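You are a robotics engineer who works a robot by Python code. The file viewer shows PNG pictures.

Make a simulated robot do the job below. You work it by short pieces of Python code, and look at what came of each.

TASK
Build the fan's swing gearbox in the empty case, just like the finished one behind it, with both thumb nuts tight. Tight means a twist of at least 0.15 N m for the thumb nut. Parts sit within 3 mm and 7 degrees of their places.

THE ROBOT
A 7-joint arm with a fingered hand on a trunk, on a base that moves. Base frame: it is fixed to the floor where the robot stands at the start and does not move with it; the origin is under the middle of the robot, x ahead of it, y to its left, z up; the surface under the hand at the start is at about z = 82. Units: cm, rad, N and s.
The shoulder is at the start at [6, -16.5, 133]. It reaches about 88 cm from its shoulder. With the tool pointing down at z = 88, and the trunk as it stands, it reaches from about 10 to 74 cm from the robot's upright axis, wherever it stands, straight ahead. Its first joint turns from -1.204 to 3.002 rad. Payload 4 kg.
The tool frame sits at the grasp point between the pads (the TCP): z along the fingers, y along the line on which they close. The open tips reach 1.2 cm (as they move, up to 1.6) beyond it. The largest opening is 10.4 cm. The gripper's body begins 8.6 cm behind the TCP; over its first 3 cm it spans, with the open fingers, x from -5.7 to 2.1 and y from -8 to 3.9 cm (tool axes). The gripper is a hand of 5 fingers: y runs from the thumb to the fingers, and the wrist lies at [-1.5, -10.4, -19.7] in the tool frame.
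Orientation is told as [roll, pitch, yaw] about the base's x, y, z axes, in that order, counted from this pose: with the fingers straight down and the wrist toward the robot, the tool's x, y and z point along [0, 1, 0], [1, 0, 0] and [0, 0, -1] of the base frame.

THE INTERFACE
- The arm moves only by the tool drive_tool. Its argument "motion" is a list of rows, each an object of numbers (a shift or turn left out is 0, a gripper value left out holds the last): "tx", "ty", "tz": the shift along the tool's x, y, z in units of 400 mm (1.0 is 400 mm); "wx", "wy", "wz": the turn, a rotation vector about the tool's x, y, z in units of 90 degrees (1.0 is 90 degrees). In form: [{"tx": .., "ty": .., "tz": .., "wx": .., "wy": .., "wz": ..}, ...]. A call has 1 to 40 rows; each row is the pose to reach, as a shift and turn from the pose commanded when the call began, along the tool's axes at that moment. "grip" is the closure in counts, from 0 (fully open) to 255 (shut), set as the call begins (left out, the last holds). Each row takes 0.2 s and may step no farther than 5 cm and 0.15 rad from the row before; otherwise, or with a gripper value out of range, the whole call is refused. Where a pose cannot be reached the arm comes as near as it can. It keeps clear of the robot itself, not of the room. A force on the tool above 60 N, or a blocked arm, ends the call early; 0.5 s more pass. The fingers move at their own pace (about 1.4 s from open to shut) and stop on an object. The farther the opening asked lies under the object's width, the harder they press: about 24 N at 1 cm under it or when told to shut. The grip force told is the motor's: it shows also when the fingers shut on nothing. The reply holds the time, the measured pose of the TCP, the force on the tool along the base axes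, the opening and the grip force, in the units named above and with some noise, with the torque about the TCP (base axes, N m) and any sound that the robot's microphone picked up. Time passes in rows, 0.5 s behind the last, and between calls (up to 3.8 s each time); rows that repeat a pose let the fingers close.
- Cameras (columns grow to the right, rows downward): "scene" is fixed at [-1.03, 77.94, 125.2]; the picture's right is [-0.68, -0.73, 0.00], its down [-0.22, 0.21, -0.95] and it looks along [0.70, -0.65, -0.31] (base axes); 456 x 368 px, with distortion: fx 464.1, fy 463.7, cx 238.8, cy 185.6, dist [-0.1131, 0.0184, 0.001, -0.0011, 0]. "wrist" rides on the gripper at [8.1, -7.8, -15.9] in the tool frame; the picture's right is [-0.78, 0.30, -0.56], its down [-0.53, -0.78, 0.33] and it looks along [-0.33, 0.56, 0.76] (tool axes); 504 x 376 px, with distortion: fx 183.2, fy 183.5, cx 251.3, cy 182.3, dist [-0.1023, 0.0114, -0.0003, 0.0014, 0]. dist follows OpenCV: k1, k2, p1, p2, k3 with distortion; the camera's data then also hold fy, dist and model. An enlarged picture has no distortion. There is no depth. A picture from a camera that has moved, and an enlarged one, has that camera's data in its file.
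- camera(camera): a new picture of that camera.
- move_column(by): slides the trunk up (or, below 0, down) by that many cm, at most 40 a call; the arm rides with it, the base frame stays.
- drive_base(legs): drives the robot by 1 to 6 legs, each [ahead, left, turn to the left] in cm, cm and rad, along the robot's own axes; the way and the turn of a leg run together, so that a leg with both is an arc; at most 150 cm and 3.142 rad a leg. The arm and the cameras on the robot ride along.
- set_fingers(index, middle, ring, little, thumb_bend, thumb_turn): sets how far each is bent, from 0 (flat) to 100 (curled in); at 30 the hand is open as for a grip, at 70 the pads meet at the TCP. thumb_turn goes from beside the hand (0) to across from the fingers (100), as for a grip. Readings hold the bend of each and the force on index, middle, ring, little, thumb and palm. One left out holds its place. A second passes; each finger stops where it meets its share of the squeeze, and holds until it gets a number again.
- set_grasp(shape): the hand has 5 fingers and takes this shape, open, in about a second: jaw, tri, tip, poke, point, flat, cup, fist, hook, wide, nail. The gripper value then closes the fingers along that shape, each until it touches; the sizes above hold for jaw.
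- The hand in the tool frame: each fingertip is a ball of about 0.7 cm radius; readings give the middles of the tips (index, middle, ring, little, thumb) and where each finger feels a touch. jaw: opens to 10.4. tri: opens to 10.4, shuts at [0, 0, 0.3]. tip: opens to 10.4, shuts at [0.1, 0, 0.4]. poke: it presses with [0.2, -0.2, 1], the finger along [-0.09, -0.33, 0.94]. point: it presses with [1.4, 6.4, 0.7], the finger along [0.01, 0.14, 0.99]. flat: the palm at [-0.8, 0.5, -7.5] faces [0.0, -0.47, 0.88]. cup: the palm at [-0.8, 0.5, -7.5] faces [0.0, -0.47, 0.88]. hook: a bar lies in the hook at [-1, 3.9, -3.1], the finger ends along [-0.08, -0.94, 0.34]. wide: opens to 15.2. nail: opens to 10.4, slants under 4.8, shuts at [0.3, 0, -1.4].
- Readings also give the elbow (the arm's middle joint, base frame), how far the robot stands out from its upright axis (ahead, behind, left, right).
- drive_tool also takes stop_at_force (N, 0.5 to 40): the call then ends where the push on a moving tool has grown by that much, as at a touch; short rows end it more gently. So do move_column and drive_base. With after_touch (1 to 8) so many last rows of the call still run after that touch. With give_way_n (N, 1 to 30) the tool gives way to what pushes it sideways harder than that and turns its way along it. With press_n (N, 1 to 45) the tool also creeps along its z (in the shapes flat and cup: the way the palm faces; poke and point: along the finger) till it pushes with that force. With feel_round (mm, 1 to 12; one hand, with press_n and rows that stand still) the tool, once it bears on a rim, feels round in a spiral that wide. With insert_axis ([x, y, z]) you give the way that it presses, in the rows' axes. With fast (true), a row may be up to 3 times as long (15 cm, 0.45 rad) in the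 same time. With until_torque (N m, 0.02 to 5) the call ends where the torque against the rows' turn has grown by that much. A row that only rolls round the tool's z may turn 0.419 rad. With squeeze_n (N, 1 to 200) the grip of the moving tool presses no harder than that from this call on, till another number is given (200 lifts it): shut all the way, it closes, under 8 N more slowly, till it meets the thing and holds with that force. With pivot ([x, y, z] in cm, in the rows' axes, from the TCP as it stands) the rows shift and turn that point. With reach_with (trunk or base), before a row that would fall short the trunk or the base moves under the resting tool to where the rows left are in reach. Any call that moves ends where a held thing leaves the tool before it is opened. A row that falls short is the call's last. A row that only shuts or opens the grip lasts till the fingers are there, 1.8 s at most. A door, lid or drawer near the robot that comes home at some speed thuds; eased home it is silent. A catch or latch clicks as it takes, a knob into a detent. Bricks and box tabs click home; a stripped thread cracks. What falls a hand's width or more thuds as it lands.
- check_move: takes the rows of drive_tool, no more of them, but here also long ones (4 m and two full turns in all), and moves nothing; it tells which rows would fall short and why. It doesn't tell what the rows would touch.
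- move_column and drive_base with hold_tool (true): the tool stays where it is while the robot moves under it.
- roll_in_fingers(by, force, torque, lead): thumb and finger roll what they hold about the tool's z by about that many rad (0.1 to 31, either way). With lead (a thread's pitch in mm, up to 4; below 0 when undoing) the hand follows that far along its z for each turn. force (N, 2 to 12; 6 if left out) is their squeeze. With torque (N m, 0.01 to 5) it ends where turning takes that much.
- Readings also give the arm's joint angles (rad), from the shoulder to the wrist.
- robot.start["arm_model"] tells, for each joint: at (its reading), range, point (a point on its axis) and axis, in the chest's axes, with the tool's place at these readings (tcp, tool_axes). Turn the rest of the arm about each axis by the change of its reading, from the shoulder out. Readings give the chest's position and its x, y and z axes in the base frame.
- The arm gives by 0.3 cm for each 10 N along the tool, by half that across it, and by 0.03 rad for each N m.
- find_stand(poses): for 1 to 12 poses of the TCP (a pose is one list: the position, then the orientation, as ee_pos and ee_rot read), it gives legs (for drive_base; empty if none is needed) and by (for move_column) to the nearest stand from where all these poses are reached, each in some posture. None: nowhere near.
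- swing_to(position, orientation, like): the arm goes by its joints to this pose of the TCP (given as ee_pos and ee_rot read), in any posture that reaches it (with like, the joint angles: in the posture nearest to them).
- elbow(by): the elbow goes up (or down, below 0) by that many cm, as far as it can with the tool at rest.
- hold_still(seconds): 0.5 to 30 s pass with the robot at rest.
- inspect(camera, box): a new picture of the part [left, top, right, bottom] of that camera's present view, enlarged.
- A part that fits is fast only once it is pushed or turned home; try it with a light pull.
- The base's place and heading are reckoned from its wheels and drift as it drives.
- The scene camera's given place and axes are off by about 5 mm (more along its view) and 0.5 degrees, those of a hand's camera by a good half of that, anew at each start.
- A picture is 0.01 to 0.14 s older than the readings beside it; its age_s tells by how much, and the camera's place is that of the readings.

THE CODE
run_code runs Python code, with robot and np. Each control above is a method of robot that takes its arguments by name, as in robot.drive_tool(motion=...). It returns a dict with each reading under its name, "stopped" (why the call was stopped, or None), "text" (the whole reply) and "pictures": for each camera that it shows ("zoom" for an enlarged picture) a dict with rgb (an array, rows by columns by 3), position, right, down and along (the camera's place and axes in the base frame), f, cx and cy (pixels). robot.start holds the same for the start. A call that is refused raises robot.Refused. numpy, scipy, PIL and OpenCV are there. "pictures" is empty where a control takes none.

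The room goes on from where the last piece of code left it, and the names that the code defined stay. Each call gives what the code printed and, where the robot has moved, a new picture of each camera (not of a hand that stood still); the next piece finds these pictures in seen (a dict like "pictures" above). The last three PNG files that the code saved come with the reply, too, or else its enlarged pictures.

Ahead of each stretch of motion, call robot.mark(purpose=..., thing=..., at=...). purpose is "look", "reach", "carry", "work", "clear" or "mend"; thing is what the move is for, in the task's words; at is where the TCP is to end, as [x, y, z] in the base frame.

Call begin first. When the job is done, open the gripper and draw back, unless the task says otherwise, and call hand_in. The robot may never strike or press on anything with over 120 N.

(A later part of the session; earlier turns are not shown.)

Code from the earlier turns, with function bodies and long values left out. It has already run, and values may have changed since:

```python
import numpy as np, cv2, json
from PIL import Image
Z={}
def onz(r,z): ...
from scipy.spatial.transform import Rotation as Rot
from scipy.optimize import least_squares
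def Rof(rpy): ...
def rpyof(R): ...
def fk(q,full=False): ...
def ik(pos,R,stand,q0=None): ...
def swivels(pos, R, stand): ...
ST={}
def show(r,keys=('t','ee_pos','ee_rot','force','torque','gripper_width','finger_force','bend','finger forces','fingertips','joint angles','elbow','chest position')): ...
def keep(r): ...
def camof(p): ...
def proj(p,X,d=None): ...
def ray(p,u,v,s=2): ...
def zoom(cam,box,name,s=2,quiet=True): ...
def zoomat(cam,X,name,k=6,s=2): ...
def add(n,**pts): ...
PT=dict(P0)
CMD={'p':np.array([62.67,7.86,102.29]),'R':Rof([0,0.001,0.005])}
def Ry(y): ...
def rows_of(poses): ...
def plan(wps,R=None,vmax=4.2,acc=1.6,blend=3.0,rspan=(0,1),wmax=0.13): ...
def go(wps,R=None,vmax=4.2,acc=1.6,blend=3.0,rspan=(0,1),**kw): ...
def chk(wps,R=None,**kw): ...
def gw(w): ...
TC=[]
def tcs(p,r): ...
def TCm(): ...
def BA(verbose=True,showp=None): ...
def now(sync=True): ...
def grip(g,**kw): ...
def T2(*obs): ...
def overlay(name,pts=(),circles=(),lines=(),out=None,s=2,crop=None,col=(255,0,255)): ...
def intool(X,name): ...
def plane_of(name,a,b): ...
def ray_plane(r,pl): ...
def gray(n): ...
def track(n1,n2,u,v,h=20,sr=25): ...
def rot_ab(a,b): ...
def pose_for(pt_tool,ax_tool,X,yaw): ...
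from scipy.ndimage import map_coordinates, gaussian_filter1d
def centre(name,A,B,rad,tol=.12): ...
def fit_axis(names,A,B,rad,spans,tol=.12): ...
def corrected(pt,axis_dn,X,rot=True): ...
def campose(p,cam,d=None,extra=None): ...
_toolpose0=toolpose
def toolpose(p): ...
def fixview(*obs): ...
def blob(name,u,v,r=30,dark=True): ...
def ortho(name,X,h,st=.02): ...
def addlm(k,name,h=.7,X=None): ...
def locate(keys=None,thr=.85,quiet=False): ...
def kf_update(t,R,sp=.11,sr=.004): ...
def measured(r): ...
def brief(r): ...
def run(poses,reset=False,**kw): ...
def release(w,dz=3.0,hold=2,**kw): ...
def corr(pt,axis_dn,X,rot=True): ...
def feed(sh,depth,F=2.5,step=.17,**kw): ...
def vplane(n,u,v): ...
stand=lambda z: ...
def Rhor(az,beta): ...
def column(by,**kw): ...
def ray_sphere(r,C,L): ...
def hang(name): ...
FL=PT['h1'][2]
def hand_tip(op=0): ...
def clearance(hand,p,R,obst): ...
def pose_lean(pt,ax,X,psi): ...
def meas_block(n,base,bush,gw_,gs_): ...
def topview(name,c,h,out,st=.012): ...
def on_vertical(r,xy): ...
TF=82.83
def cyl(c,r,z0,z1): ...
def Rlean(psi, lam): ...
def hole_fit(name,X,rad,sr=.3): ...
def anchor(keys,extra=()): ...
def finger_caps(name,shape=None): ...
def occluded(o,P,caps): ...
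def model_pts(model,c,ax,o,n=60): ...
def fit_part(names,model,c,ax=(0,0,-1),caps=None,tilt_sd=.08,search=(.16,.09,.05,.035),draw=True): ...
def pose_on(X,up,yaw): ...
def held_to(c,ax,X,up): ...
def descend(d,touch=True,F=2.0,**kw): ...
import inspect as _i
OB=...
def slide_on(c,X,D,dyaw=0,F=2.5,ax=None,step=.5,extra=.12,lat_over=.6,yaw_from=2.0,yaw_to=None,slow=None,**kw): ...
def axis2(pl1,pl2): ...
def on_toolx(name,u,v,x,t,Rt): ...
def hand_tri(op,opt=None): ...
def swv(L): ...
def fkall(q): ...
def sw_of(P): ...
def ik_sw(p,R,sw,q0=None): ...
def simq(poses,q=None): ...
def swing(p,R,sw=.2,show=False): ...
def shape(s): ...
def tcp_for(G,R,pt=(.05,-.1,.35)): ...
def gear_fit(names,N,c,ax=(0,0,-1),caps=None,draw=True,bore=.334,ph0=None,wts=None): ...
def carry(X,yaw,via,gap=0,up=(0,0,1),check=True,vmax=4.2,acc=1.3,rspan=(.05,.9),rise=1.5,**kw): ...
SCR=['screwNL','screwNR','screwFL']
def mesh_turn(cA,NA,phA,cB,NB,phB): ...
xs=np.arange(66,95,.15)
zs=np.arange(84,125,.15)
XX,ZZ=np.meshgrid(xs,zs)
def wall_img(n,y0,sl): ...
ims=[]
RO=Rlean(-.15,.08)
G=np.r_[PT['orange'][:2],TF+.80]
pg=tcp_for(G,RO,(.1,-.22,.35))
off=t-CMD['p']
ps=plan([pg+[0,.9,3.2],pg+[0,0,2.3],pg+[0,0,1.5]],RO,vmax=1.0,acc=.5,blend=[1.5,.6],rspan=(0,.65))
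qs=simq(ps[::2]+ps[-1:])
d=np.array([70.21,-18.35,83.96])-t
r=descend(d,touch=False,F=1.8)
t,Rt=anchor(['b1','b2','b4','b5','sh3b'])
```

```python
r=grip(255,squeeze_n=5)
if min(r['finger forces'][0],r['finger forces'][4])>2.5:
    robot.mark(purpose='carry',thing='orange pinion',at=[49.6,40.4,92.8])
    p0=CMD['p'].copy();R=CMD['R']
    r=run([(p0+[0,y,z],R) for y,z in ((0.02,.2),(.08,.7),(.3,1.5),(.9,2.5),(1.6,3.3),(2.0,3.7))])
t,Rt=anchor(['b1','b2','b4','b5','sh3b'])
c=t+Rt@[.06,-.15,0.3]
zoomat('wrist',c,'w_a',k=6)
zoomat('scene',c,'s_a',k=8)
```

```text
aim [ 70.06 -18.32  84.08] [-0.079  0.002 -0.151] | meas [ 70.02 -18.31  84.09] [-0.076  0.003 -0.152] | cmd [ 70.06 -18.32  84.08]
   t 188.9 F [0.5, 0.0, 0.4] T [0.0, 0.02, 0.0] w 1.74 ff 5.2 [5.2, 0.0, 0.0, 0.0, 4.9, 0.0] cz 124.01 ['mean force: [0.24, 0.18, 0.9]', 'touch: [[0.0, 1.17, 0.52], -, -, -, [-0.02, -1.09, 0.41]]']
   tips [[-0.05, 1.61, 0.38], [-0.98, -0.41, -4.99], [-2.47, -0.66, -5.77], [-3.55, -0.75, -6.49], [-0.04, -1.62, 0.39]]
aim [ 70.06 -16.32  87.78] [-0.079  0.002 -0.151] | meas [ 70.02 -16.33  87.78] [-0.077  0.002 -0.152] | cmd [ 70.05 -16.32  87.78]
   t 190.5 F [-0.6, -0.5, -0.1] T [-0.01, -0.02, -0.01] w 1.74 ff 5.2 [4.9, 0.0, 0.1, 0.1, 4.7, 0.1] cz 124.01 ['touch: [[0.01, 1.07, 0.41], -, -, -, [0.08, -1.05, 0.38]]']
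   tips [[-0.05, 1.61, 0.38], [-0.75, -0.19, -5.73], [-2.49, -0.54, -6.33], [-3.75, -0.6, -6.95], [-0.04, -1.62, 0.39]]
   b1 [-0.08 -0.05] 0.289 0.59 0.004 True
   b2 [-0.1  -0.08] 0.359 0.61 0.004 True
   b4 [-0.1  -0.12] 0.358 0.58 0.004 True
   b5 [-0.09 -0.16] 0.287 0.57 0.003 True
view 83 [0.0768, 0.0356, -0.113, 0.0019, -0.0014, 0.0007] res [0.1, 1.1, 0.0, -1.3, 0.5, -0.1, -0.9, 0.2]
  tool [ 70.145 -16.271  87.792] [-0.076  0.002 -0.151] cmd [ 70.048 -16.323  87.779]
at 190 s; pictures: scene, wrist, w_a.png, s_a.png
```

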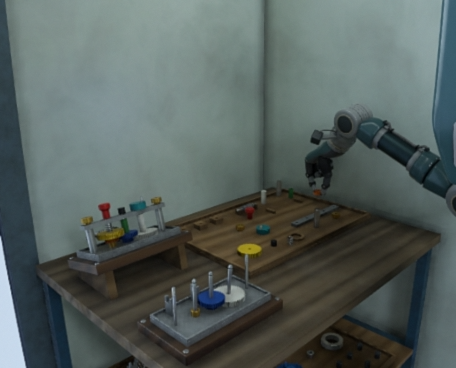

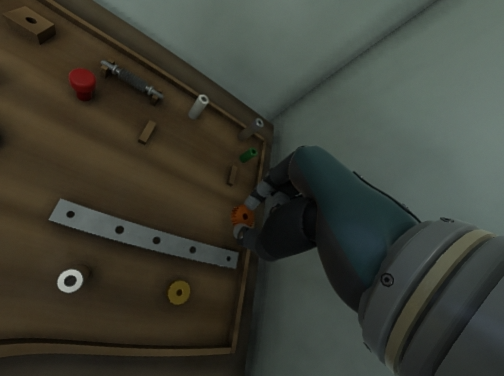

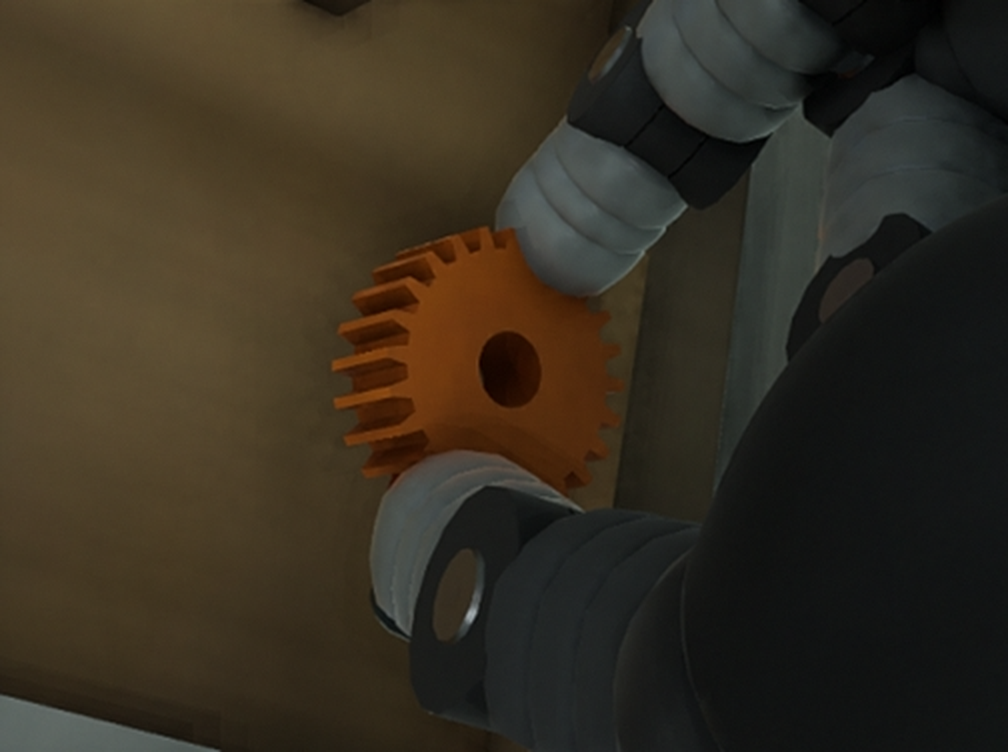

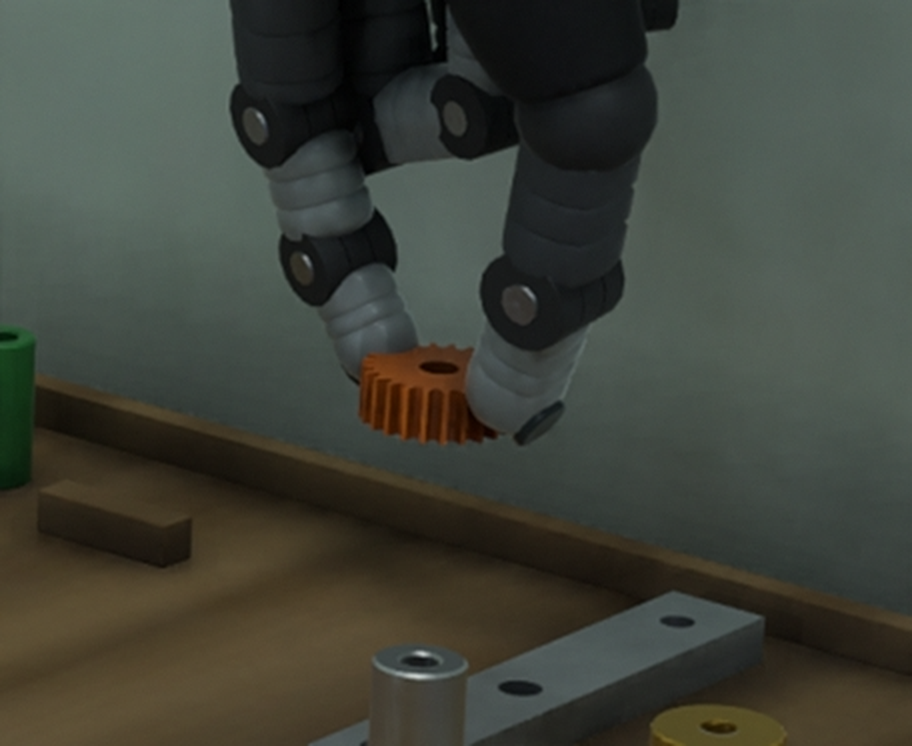

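```python
X,e=T2(('w_a',510,369),('s_a',439,367));print(X,e,intool(X,'w_a'))
c,ax,ph=gear_fit(['w_a','s_a'],24,X,draw=False);print(intool(c,'w_a'),Rt.T@ax)
HELD=dict(c=intool(X,'w_a'),ax=Rt.T@np.array([0,0,-1.]),h=.94)
robot.mark(purpose='carry',thing='orange pinion',at=[49.5,40.4,92.9])
r=carry(PT['h1']+[-.05,.0,0],.62,[[69,-12,91.8],[57.5,22,94.7]],gap=7.1,check=False,rspan=(.15,.9))
print(r['elbow'])
t,Rt=locate(SCR,thr=.8)
c=t+Rt@HELD['c']
zoomat('wrist',c+[0,0,0],'w_a',k=6)
zoomat('scene',c+[0,0,-1],'s_a',k=8)
```

```text
[ 70.144 -16.18   87.43 ] [0.012 0.012] [ 0.117 -0.013  0.354]
  gear [ 70.1   -16.198  87.423] axis [ 0.006 -0.012 -1.   ] tilt 0.8 phase 0.1818 score [np.float64(0.19), np.float32(0.23), np.float64(0.17), np.float32(0.19)]
[ 0.093 -0.054  0.363] [0.065 0.009 0.998]
rows 19 elbow y min -15.9 z min 93.4 q end [ 0.42 -0.26 -1.02  1.8  -0.11 -1.69  0.41]
aim [49.46 40.32 92.99] [-0.076  0.002  0.62 ] | meas [49.22 40.36 92.74] [-0.075  0.003  0.624] | cmd [49.3  40.32 92.82]
   t 195.2 F [-0.2, -0.8, -0.1] T [-0.01, -0.01, -0.03] w 1.57 ff 5.0 [4.6, 0.0, 0.1, 0.0, 4.2, 0.0] cz 124.01 ['touch: [[0.01, 1.05, 0.39], -, -, -, [0.13, -1.13, 0.54]]']
   tips [[-0.05, 1.61, 0.38], [-0.75, -0.19, -5.73], [-2.49, -0.55, -6.46], [-3.75, -0.6, -6.95], [-0.04, -1.62, 0.39]]
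[42.84, 4.25, 102.55]
  used ['screwNL', 'screwNR', 'screwFL'] view 84 [-0.082, 0.071, 0.0762, 0.0018, 0.0005, 0.0012] res [-0.4, 0.2, 0.0, 0.2, 0.4, -0.6]
  tool [49.187 40.381 92.79 ] [-0.073  0.003  0.625]
at 195 s; pictures: scene, wrist, w_a.png, s_a.png
```

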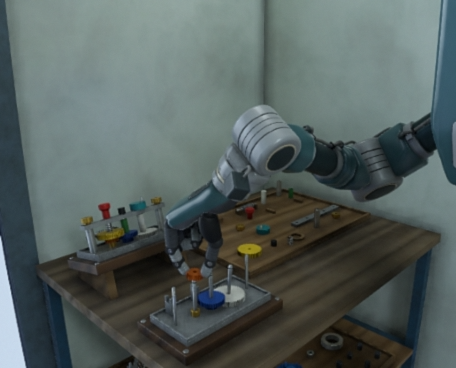

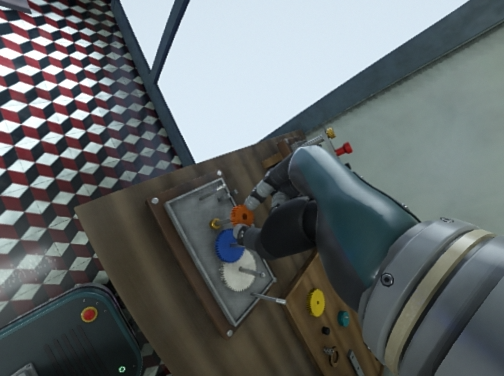

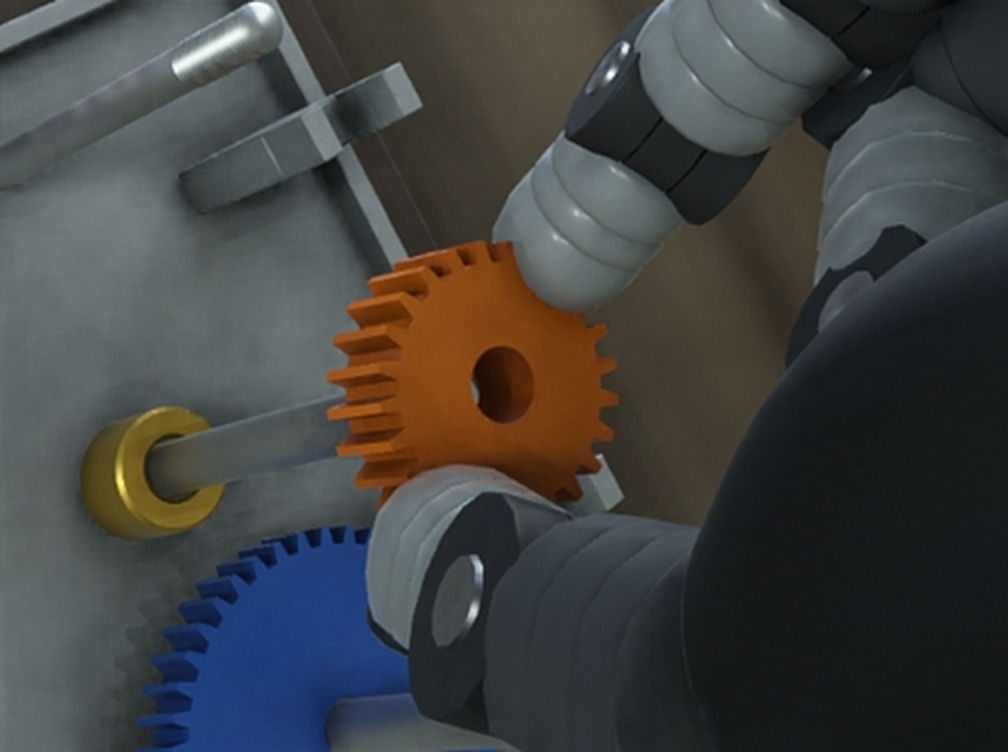

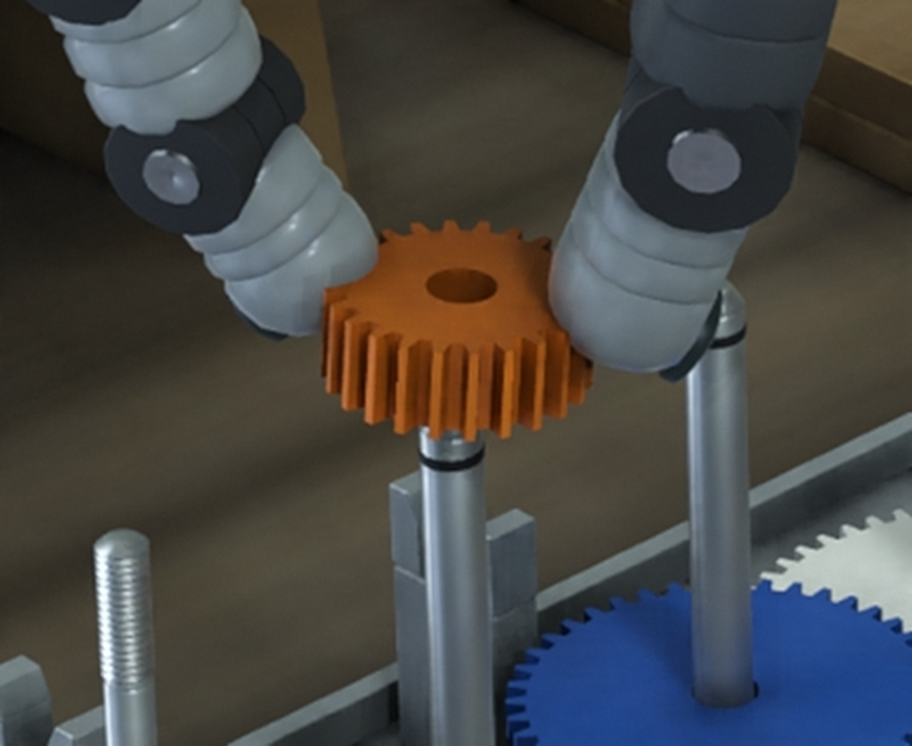

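```python
X,e=T2(('w_a',503,384.5),('s_a',461.5,285.5));print(X,e,intool(X,'w_a'))
# tooth tips: top ends (wrist), bottom ends (wrist, scene)
def tips_fit(N,c,ax,h,obs,rt=None):
    rt=N*.05+.085 if rt is None else rt;c=np.array(c,float);ax0=np.array(ax,float)
    def pts(x,dep):
        a=Rot.from_rotvec([x[3],x[4],0]).as_matrix()@ax0;Q=rot_ab([0,0,-1],a);th=np.arange(N)*2*np.pi/N+x[5]
        return x[:3]+a*dep+rt*(np.outer(np.cos(th),Q[:,0])+np.outer(np.sin(th),Q[:,1])),a
    def res(x):
        out=[x[3:5]/.15]
        for n,dep,uv in obs:
            if dep=='c': out.append((2*proj(Z[n],x[:3])-uv)/.7);continue
            q=2*proj(Z[n],pts(x,dep)[0])
            for w in uv: d=q-w;out.append(d[np.linalg.norm(d,axis=1).argmin()]/1.5)
        return np.concatenate(out)
    b=min((least_squares(res,np.r_[c,0,0,p],loss='soft_l1',x_scale=.02) for p in np.arange(6)/6*2*np.pi/N),key=lambda f:f.cost);x=b.x;a=pts(x,0)[1]
    print('  tips',x[:3].round(3),a.round(3),'tilt',np.degrees(np.arccos(-a[2])).round(1),'phase',(x[5]%(2*np.pi/N)).round(4),'rms',np.sqrt(np.mean(b.fun**2)).round(2));return x[:3],a,x[5]%(2*np.pi/N)
c,ax,ph=tips_fit(24,X,[0,0,-1],.94,[('w_a','c',(503,384.5)),('s_a','c',(461.5,285.5)),
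 ('w_a',0,[(606,329),(616,364),(619,399),(613,434),(599,466),(580,493)]),
 ('w_a',.94,[(369,285),(349,310),(335,342),(328,378),(328,413),(338,450),(356,481)]),
 ('s_a',.94,[(348,410),(371,423),(400,433),(435,439),(470,440),(505,437),(536,429),(563,417)]),
 ('s_a',0,[(417,223),(451,220),(484,222),(517,228)])])
print(intool(c,'w_a'),Rt.T@ax)
zoomat('wrist',PT['h2']+[0,0,1.8],'w_w',k=6,s=2);zoomat('scene',PT['h2']+[0,0,1.8],'s_w',k=8,s=2)
```

```text
[49.144 40.419 92.294] [0.007 0.007] [ 0.092 -0.011  0.491]
  tips [49.164 40.407 92.301] [ 0.035  0.063 -0.997] tilt 4.1 phase 0.2276 rms 1.33
[ 0.07  -0.002  0.485] [0.104 0.068 0.992]
at 195 s; pictures: w_w.png, s_w.png
```

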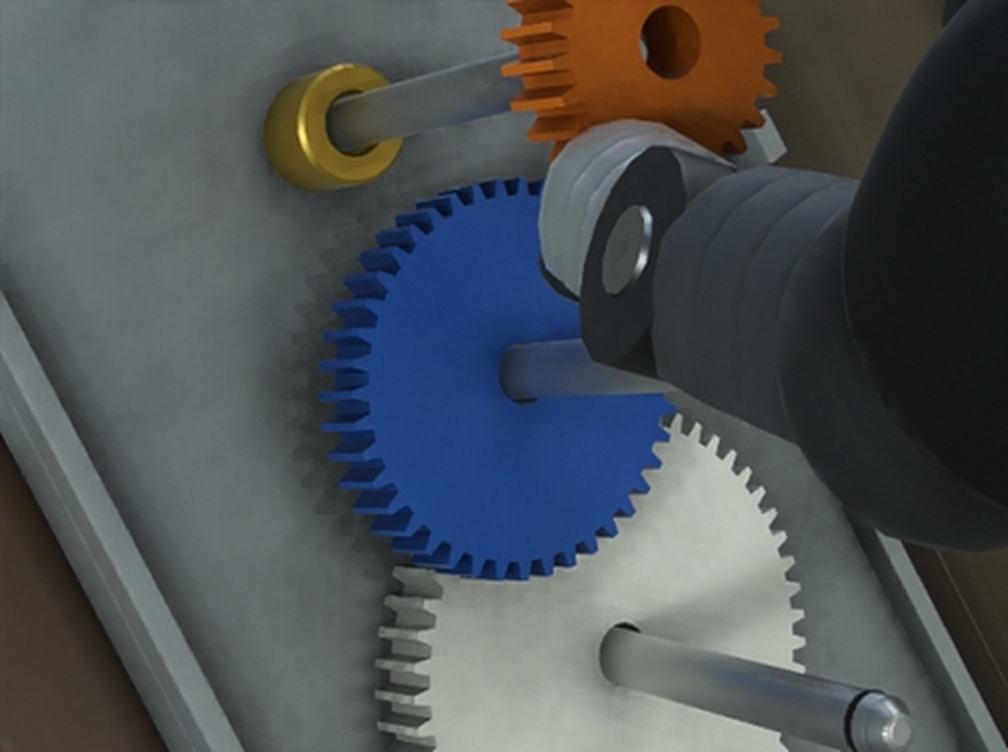

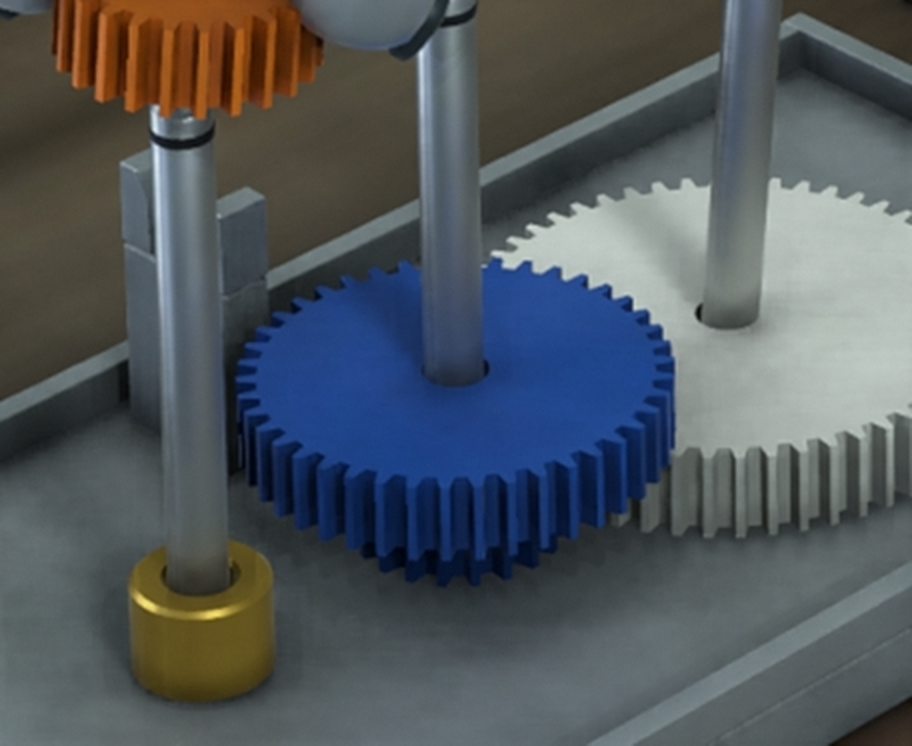

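```python
cbl,abl,phb=tips_fit(42,PT['h2']+[0,-.04,1.8],[0,0,-1],.8,[('s_w',0,[(345,276),(374,268),(404,262),(495,258),(527,261),(558,267),(585,275),(609,286),(630,298),(648,312),(661,328)]),
 ('s_w',.8,[(301,525),(327,538),(354,549),(385,556),(416,560),(449,561),(481,559),(514,555),(543,547),(573,535)]),
 ('w_w',0,[(676,408),(669,437),(660,466),(647,492),(632,516),(615,536),(594,552)]),('w_w',.8,[(321,367),(320,397),(323,428),(330,457),(339,485),(354,510),(325,337),(334,307)])])
print(cbl-PT['h2'])
h1=PT['h1']+[-.04,.02,0]
dy,per=mesh_turn(cbl,42,phb,h1,24,ph);print(dy,per)
Xs=on_vertical(ray(Z['s_a'],452,458),h1);print('groove',Xs-PT['h1'],ray_plane(ray(Z['s_a'],452,452),plane_of('w_a',(170,466),(335,427)))-PT['h1'])
```

```text
tips [49.629 36.989 86.367] [ 0.003  0.01  -1.   ] tilt 0.6 phase 0.0182 rms 0.93
[ 0.014 -0.089  1.783]
-0.08313767700477129 0.2617993877991494
groove [-0.034  0.028  5.782] [ 0.104 -0.075  5.75 ]
at 195 s; pictures: none, as the robot has not moved
```

```python
cb=(X+c)/2;HELD['c']=intool(cb,'w_a');HELD['ax']=Rt.T@ax
want=np.array([0,0,-1.])+Rt[:,0]*[1,1,0]*.055;want/=np.linalg.norm(want)
rv=Rot.from_matrix(rot_ab(ax,want)).as_rotvec();p0,R0=CMD['p'].copy(),CMD['R'].copy()
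lat=np.r_[(h1-want*.47)[:2]-cb[:2],0]*.95;D=cb[2]-.94-FL-2.05;print(lat,D,rv)
ps=[]
for f,z in [(.5,0),(.9,.1),(1,.25),(1,.5),(1,.75),(1,1.0),(1,1.3),(1,1.7)]+[(1,z) for z in np.linspace(2.2,D-.15,6)]+[(1,D)]:
    g=np.clip((z-1.7)/2,0,1);Q=Rot.from_rotvec([0,0,dy*g]).as_matrix()@Rot.from_rotvec(rv*f).as_matrix()
    ps.append((cb+lat*f-[0,0,z]+Q@(p0-cb),Q@R0))
robot.mark(purpose='carry',thing='orange pinion',at=[49.45,40.4,87.3])
r=run(ps,stop_at_force=1.8);print(r['stopped'])
t,Rt=locate(SCR,thr=.8)
c=t+Rt@HELD['c'];print(c-PT['h1'])
zoomat('wrist',c,'w_a',k=6)
zoomat('scene',c+[0,0,.7],'s_a',k=7)
```

```text
[ 0.258 -0.031  0.   ] 4.722294877924566 [-0.019  0.067  0.004]
aim [49.58 40.28 88.09] [-0.019  0.067 -0.08 ] | meas [49.7  40.24 89.79] [-0.037  0.066  0.252] | cmd [49.7  40.24 89.79]
   t 198.1 F [-0.5, -0.1, -0.1] T [-0.03, 0.01, 0.01] w 0.01 ff 4.4 [0.1, 0.0, 0.1, 0.0, 0.0, 0.0] cz 123.96 ['stopped in row 13: the held thing left the tool; the commanded pose is now the measured one']
   tips [[0.22, 0.38, 0.42], [-0.81, -0.23, -4.8], [-2.53, -0.7, -5.64], [-3.74, -0.81, -6.13], [0.04, -0.59, 0.27]]
stopped in row 13: the held thing left the tool; the commanded pose is now the measured one
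  used ['screwNL', 'screwNR', 'screwFL'] view 85 [-0.1301, 0.1154, 0.0578, 0.0022, 0.002, 0.0027] res [-0.4, 0.2, 0.1, 0.1, 0.0, -0.6]
  tool [49.64  40.307 89.788] [-0.019  0.07  -0.058]
[ 0.126 -0.048  4.713]
at 199 s; pictures: scene, wrist, w_a.png, s_a.png
```

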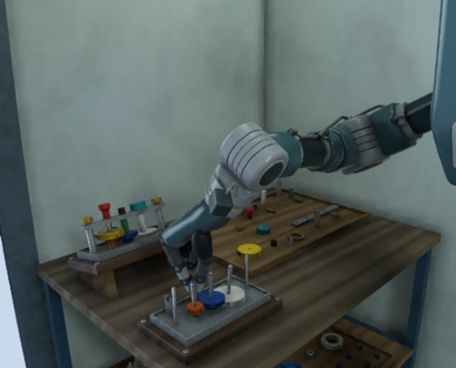

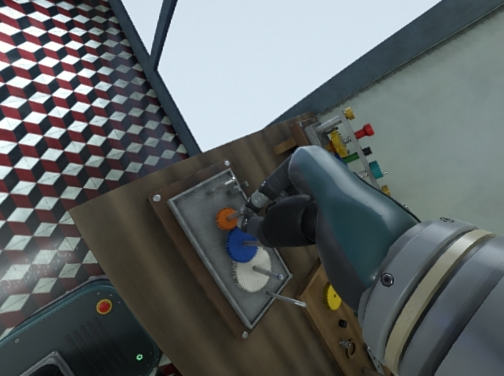

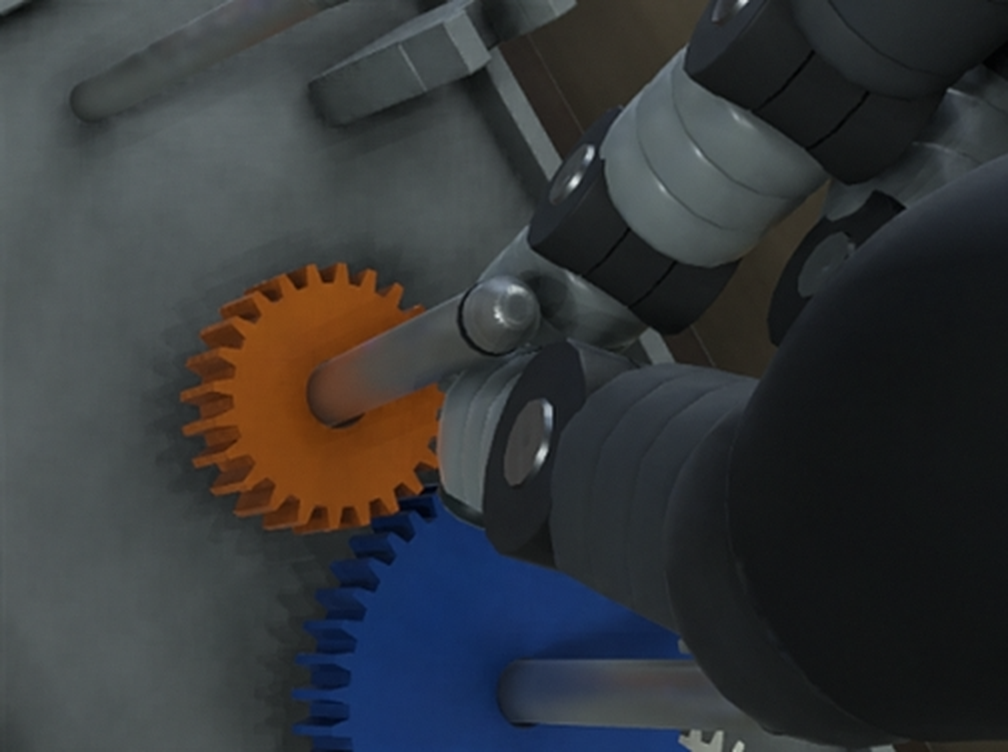

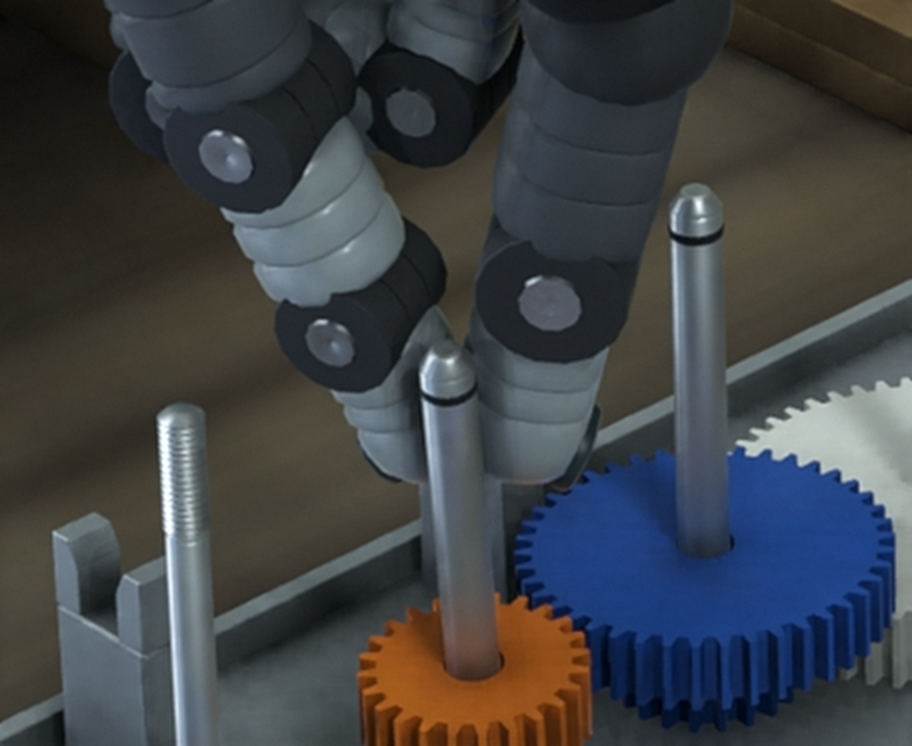

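```python
R0=np.array([[0,1,0],[1,0,0],[0,0,-1.]])
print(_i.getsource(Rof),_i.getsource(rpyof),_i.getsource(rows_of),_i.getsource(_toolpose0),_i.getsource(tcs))
print(ST['ee_rot'],rpyof(Rt))
tm,Rm=measured(dict(pictures={},ee_rot=ST['ee_rot'],ee_pos=ST['ee_pos']));CMD['p']=tm;CMD['R']=Rm;print(tm,rpyof(Rm))
zoomat('scene',PT['h1']+[0,0,2.5],'s_b',k=6)
```

```text
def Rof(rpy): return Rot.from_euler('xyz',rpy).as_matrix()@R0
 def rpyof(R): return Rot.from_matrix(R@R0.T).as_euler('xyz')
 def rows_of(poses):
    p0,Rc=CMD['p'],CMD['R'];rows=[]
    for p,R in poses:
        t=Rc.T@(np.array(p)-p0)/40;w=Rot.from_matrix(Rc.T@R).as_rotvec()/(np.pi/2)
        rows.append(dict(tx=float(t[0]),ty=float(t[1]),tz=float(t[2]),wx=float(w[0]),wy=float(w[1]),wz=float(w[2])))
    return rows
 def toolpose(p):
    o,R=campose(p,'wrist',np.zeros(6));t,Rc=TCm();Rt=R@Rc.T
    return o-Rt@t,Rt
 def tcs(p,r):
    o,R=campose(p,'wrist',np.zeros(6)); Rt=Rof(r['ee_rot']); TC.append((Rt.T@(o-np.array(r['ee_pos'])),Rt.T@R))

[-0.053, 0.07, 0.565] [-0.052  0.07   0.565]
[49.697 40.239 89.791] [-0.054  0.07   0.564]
at 199 s; pictures: s_b.png
```

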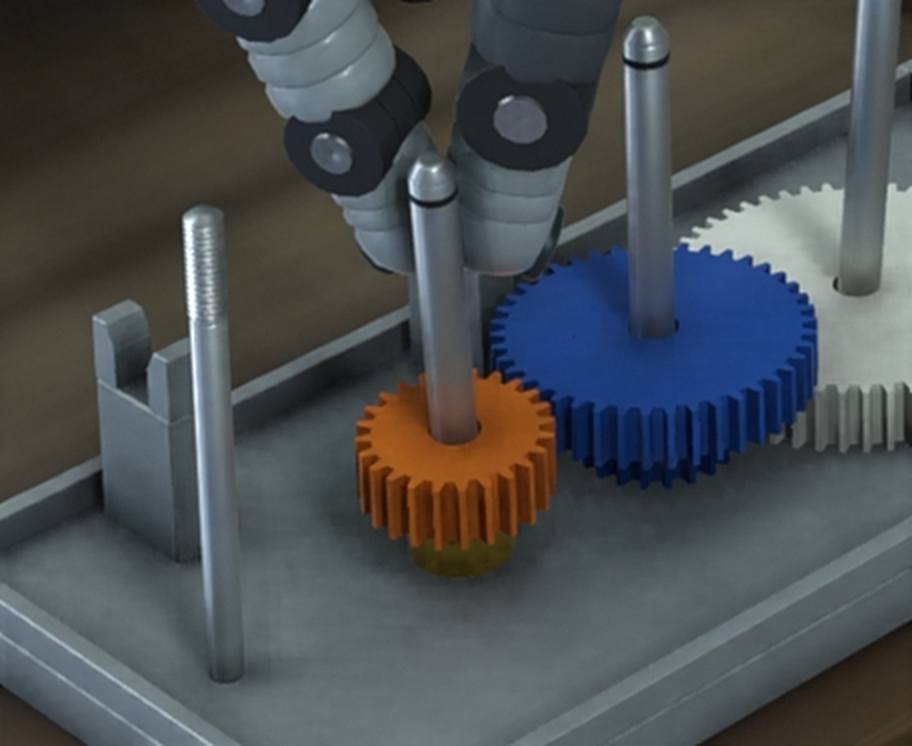

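```python
print([np.round(a[0],2) for a in TC[-3:]]);TC.pop()
t,Rt=locate(SCR,thr=.8)
tm,Rm=measured(dict(pictures={},ee_rot=ST['ee_rot'],ee_pos=ST['ee_pos']));CMD['p']=tm;CMD['R']=Rm;print(tm,rpyof(Rm))
co,ao,pho=tips_fit(24,PT['h1']+[-.1,.1,1.95],[0,0,-1],.94,[('w_a',0,[(313,265),(341,264),(370,270),(398,286),(412,493),(388,511),(360,524)]),
 ('w_a',.94,[(201,335),(187,363),(181,397),(183,430),(194,462),(212,491),(236,513),(265,528)]),
 ('s_b',.94,[(375,527),(393,539),(416,546),(440,549),(464,548),(487,544),(510,535),(529,523)]),('s_b',0,[(402,384),(383,394),(367,407),(498,373),(519,381),(537,391),(548,403)])])
print(co-PT['h1'])
print('top',T2(('w_a',515,305),('s_b',431,159))[0]-PT['h1'])
```

```text
[array([  8.04,  -7.71, -15.95]), array([  8.13,  -7.86, -15.87]), array([  8.2 ,  -7.83, -15.91])]
  used ['screwNL', 'screwNR', 'screwFL'] view 85 [-0.1282, 0.1166, 0.0572, 0.0021, 0.0021, 0.0027] res [-0.4, 0.2, 0.1, 0.1, -0.0, -0.6]
  tool [49.637 40.311 89.787] [-0.051  0.07   0.566]
[49.694 40.241 89.79 ] [-0.054  0.07   0.564]
  tips [49.289 40.588 86.501] [ 0.031 -0.037 -0.999] tilt 2.8 phase 0.1999 rms 1.55
[-0.161  0.207  1.916]
top [-0.673  0.812  6.245]
at 199 s; pictures: 916_zoom.png, 918_zoom.png, 920_zoom.png
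```

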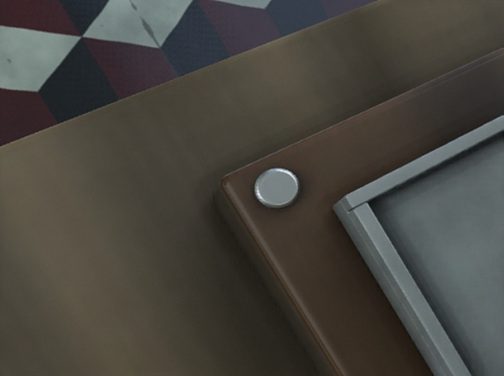

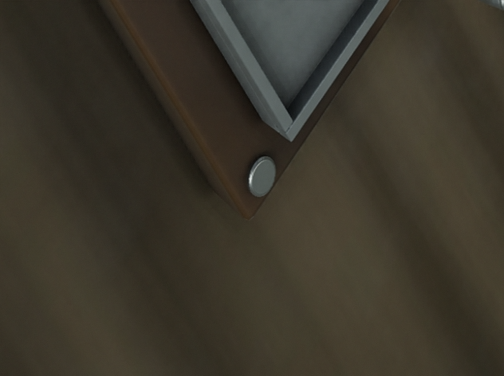

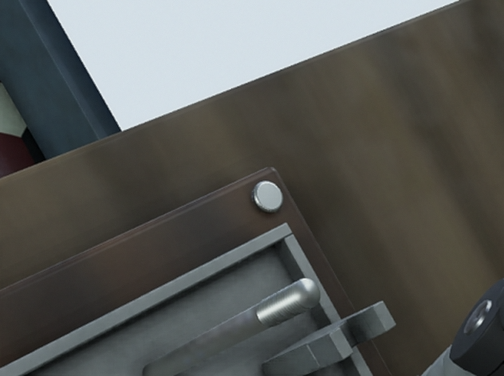

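```python
print(mesh_turn(cbl,42,phb,h1,24,pho),mesh_turn(cbl,42,phb,co,24,pho))
topview('w_a',PT['h1']+[0,-1.2,1.88],2.2,'tv',st=.005)
for yaw in (.45,.56,.65):
  for l in (-.1,-.18):
    R=Rlean(yaw,l);p=tcp_for(PT['h1']+[0,0,1.5],R);print(yaw,l,[clearance(hand_tip(op),p,R,{**OB,'blue':(cbl,1.98,FL+1.8)}) for op in (.8,1.4)])
```

```text
(np.float64(-0.05539357508349551), 0.2617993877991494) (np.float64(0.027431859430641446), 0.2617993877991494)
0.45 -0.1 [(0.2, 'ring', 'h2'), (0.17, 'index', 'fLf')]
0.45 -0.18 [(0.2, 'ring', 'h2'), (0.2, 'ring', 'h2')]
0.56 -0.1 [(0.1, 'index', 'fLf'), (-0.14, 'index', 'fLf')]
0.56 -0.18 [(0.13, 'thumb', 'blue'), (-0.02, 'index', 'fLf')]
0.65 -0.1 [(-0.03, 'index', 'fLf'), (-0.36, 'index', 'fLf')]
0.65 -0.18 [(-0.03, 'thumb', 'blue'), (-0.26, 'index', 'fLf')]
at 199 s; pictures: tv.png
```

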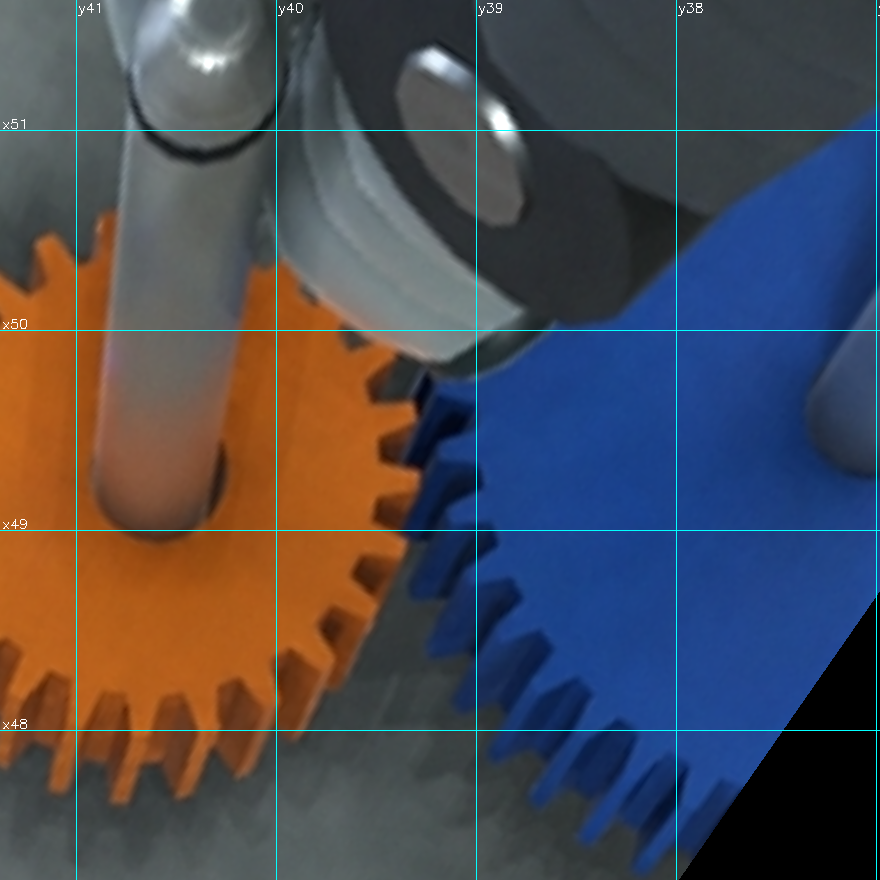

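```python
robot.mark(purpose='mend',thing='left shaft with orange pinion',at=[49.1,40.95,89.8])
off=t-CMD['p'];Rn=Rlean(.52,.03);Sx=PT['h1']+[-.53,.645,4.87]
pa=tcp_for(Sx,Rn,(-.80,0.0,.35))-off;p0=CMD['p'].copy();Rc=CMD['R'];rv=Rot.from_matrix(Rn@Rc.T).as_rotvec()
ps=[(p0+(pa-p0)*f+Rc[:,1]*dyy,Rot.from_rotvec(rv*g).as_matrix()@Rc) for f,dyy,g in [(0,-.08,.2),(.2,-.12,.5),(.55,-.08,.8),(.85,0,1),(1,0,1)]]
r=run(ps,grip=gw(1.45),squeeze_n=20)
t,Rt=locate(SCR,thr=.8)
zoomat('wrist',Sx+[0,0,-1],'w_a',k=6)
zoomat('scene',PT['h1']+[0,0,3.5],'s_b',k=6)
print('shaft in tool',Rt.T@(Sx-t))
```

```text
aim [48.57 41.66 89.78] [-0.03  0.    0.52] | meas [48.52 41.72 89.63] [-0.029  0.001  0.521] | cmd [48.55 41.69 89.72]
   t 200.5 F [0.7, -0.6, 0.1] T [0.0, 0.01, 0.03] w 1.11 ff 0.1 [0.1, 0.0, 0.0, 0.1, 0.1, 0.1] cz 123.96 []
   tips [[0.08, 1.35, 0.37], [-0.94, -0.31, -4.71], [-2.54, -0.7, -5.46], [-3.6, -0.79, -6.17], [-0.04, -1.55, 0.28]]
  used ['screwNL', 'screwNR', 'screwFL'] view 86 [0.0339, 0.0131, 0.0496, -0.0013, -0.0005, 0.0009] res [0.3, -0.2, 0.3, 0.2, -0.5, -0.1]
  tool [48.545 41.678 89.684] [-0.032  0.001  0.521]
shaft in tool [-0.745  0.001  0.253]
at 200 s; pictures: scene, wrist, w_a.png, s_b.png
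```

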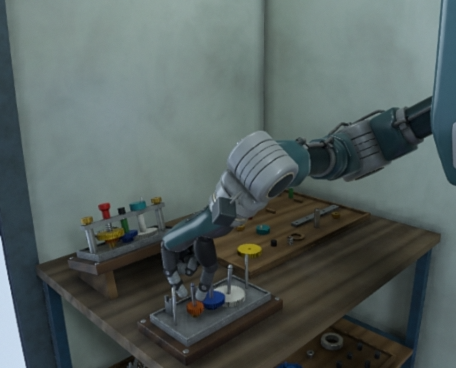

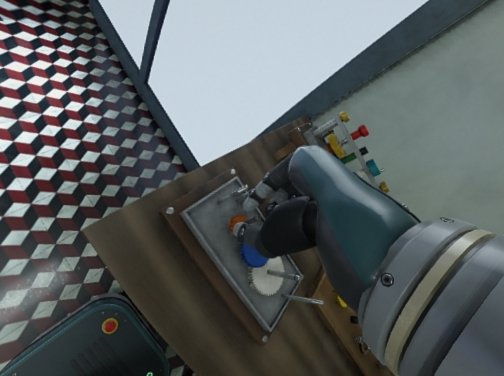

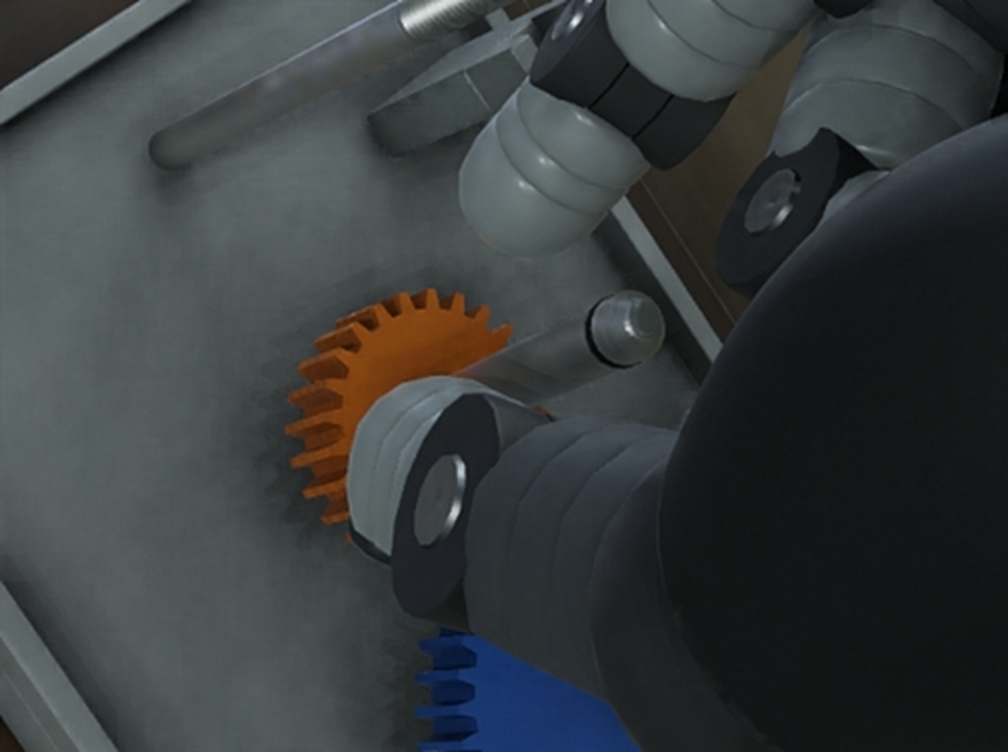

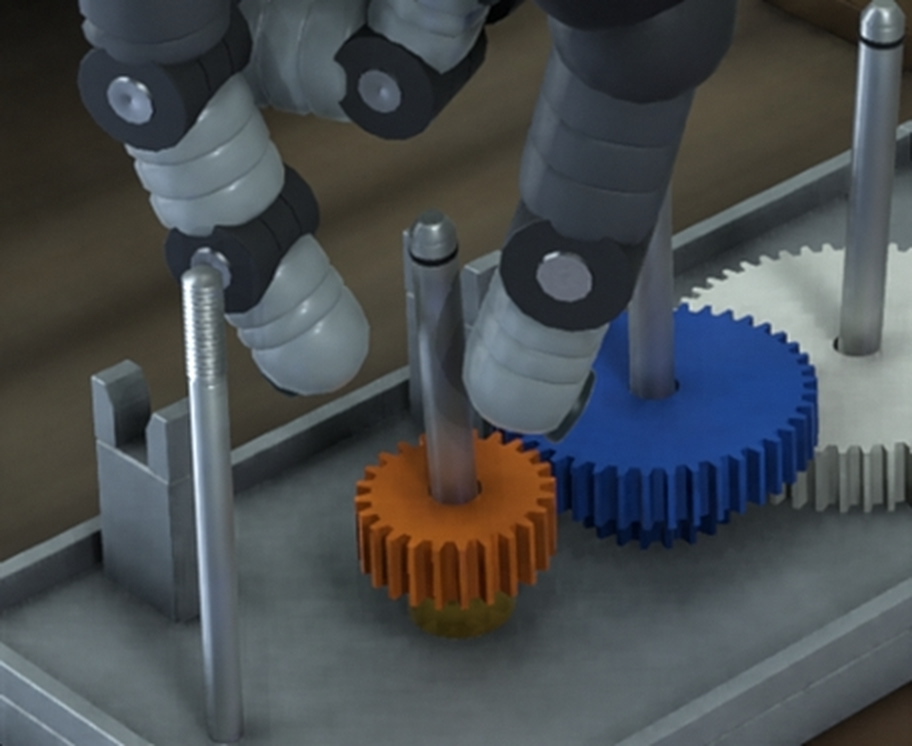

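```python
off=t-CMD['p'];St=PT['h1']+[-.04,.03,4.8];pb=tcp_for(St,CMD['R'],(-.62,.1,.3))-off;pb[2]=CMD['p'][2];p0=CMD['p'].copy();print(pb-p0)
r=run([(p0+(pb-p0)*f,CMD['R']) for f in (0,0,.05,.2,.4,.6,.8,.93,1)],grip=255,squeeze_n=4,stop_at_force=2.5)
t,Rt=locate(SCR,thr=.8)
zoomat('wrist',PT['h1']+[0,0,3.5],'w_a',k=6)
zoomat('scene',PT['h1']+[0,0,3.5],'s_b',k=6)
```

```text
[ 0.467 -0.771  0.   ]
aim [49.02 40.91 89.72] [-0.03   0.001  0.52 ] | meas [48.98 41.07 89.72] [-0.029  0.001  0.521] | cmd [49.02 40.91 89.72]
   t 203.0 F [-0.8, -0.5, 0.3] T [0.01, 0.01, -0.01] w 0.0 ff 3.6 [0.1, 0.0, 0.0, 0.1, 0.0, 0.1] cz 123.96 []
   tips [[0.27, 0.22, 0.31], [-0.95, -0.41, -4.79], [-2.57, -0.75, -5.59], [-3.6, -0.79, -6.17], [0.05, -0.84, 0.36]]
  used ['screwNL', 'screwNR', 'screwFL'] view 87 [0.0193, -0.0137, 0.0413, -0.0017, -0.0006, 0.0004] res [-0.3, -0.3, 0.4, -0.1, 0.1, 0.4]
  tool [48.967 41.024 89.731] [-0.031  0.001  0.522]
at 205 s; pictures: scene, wrist, w_a.png, s_b.png
```

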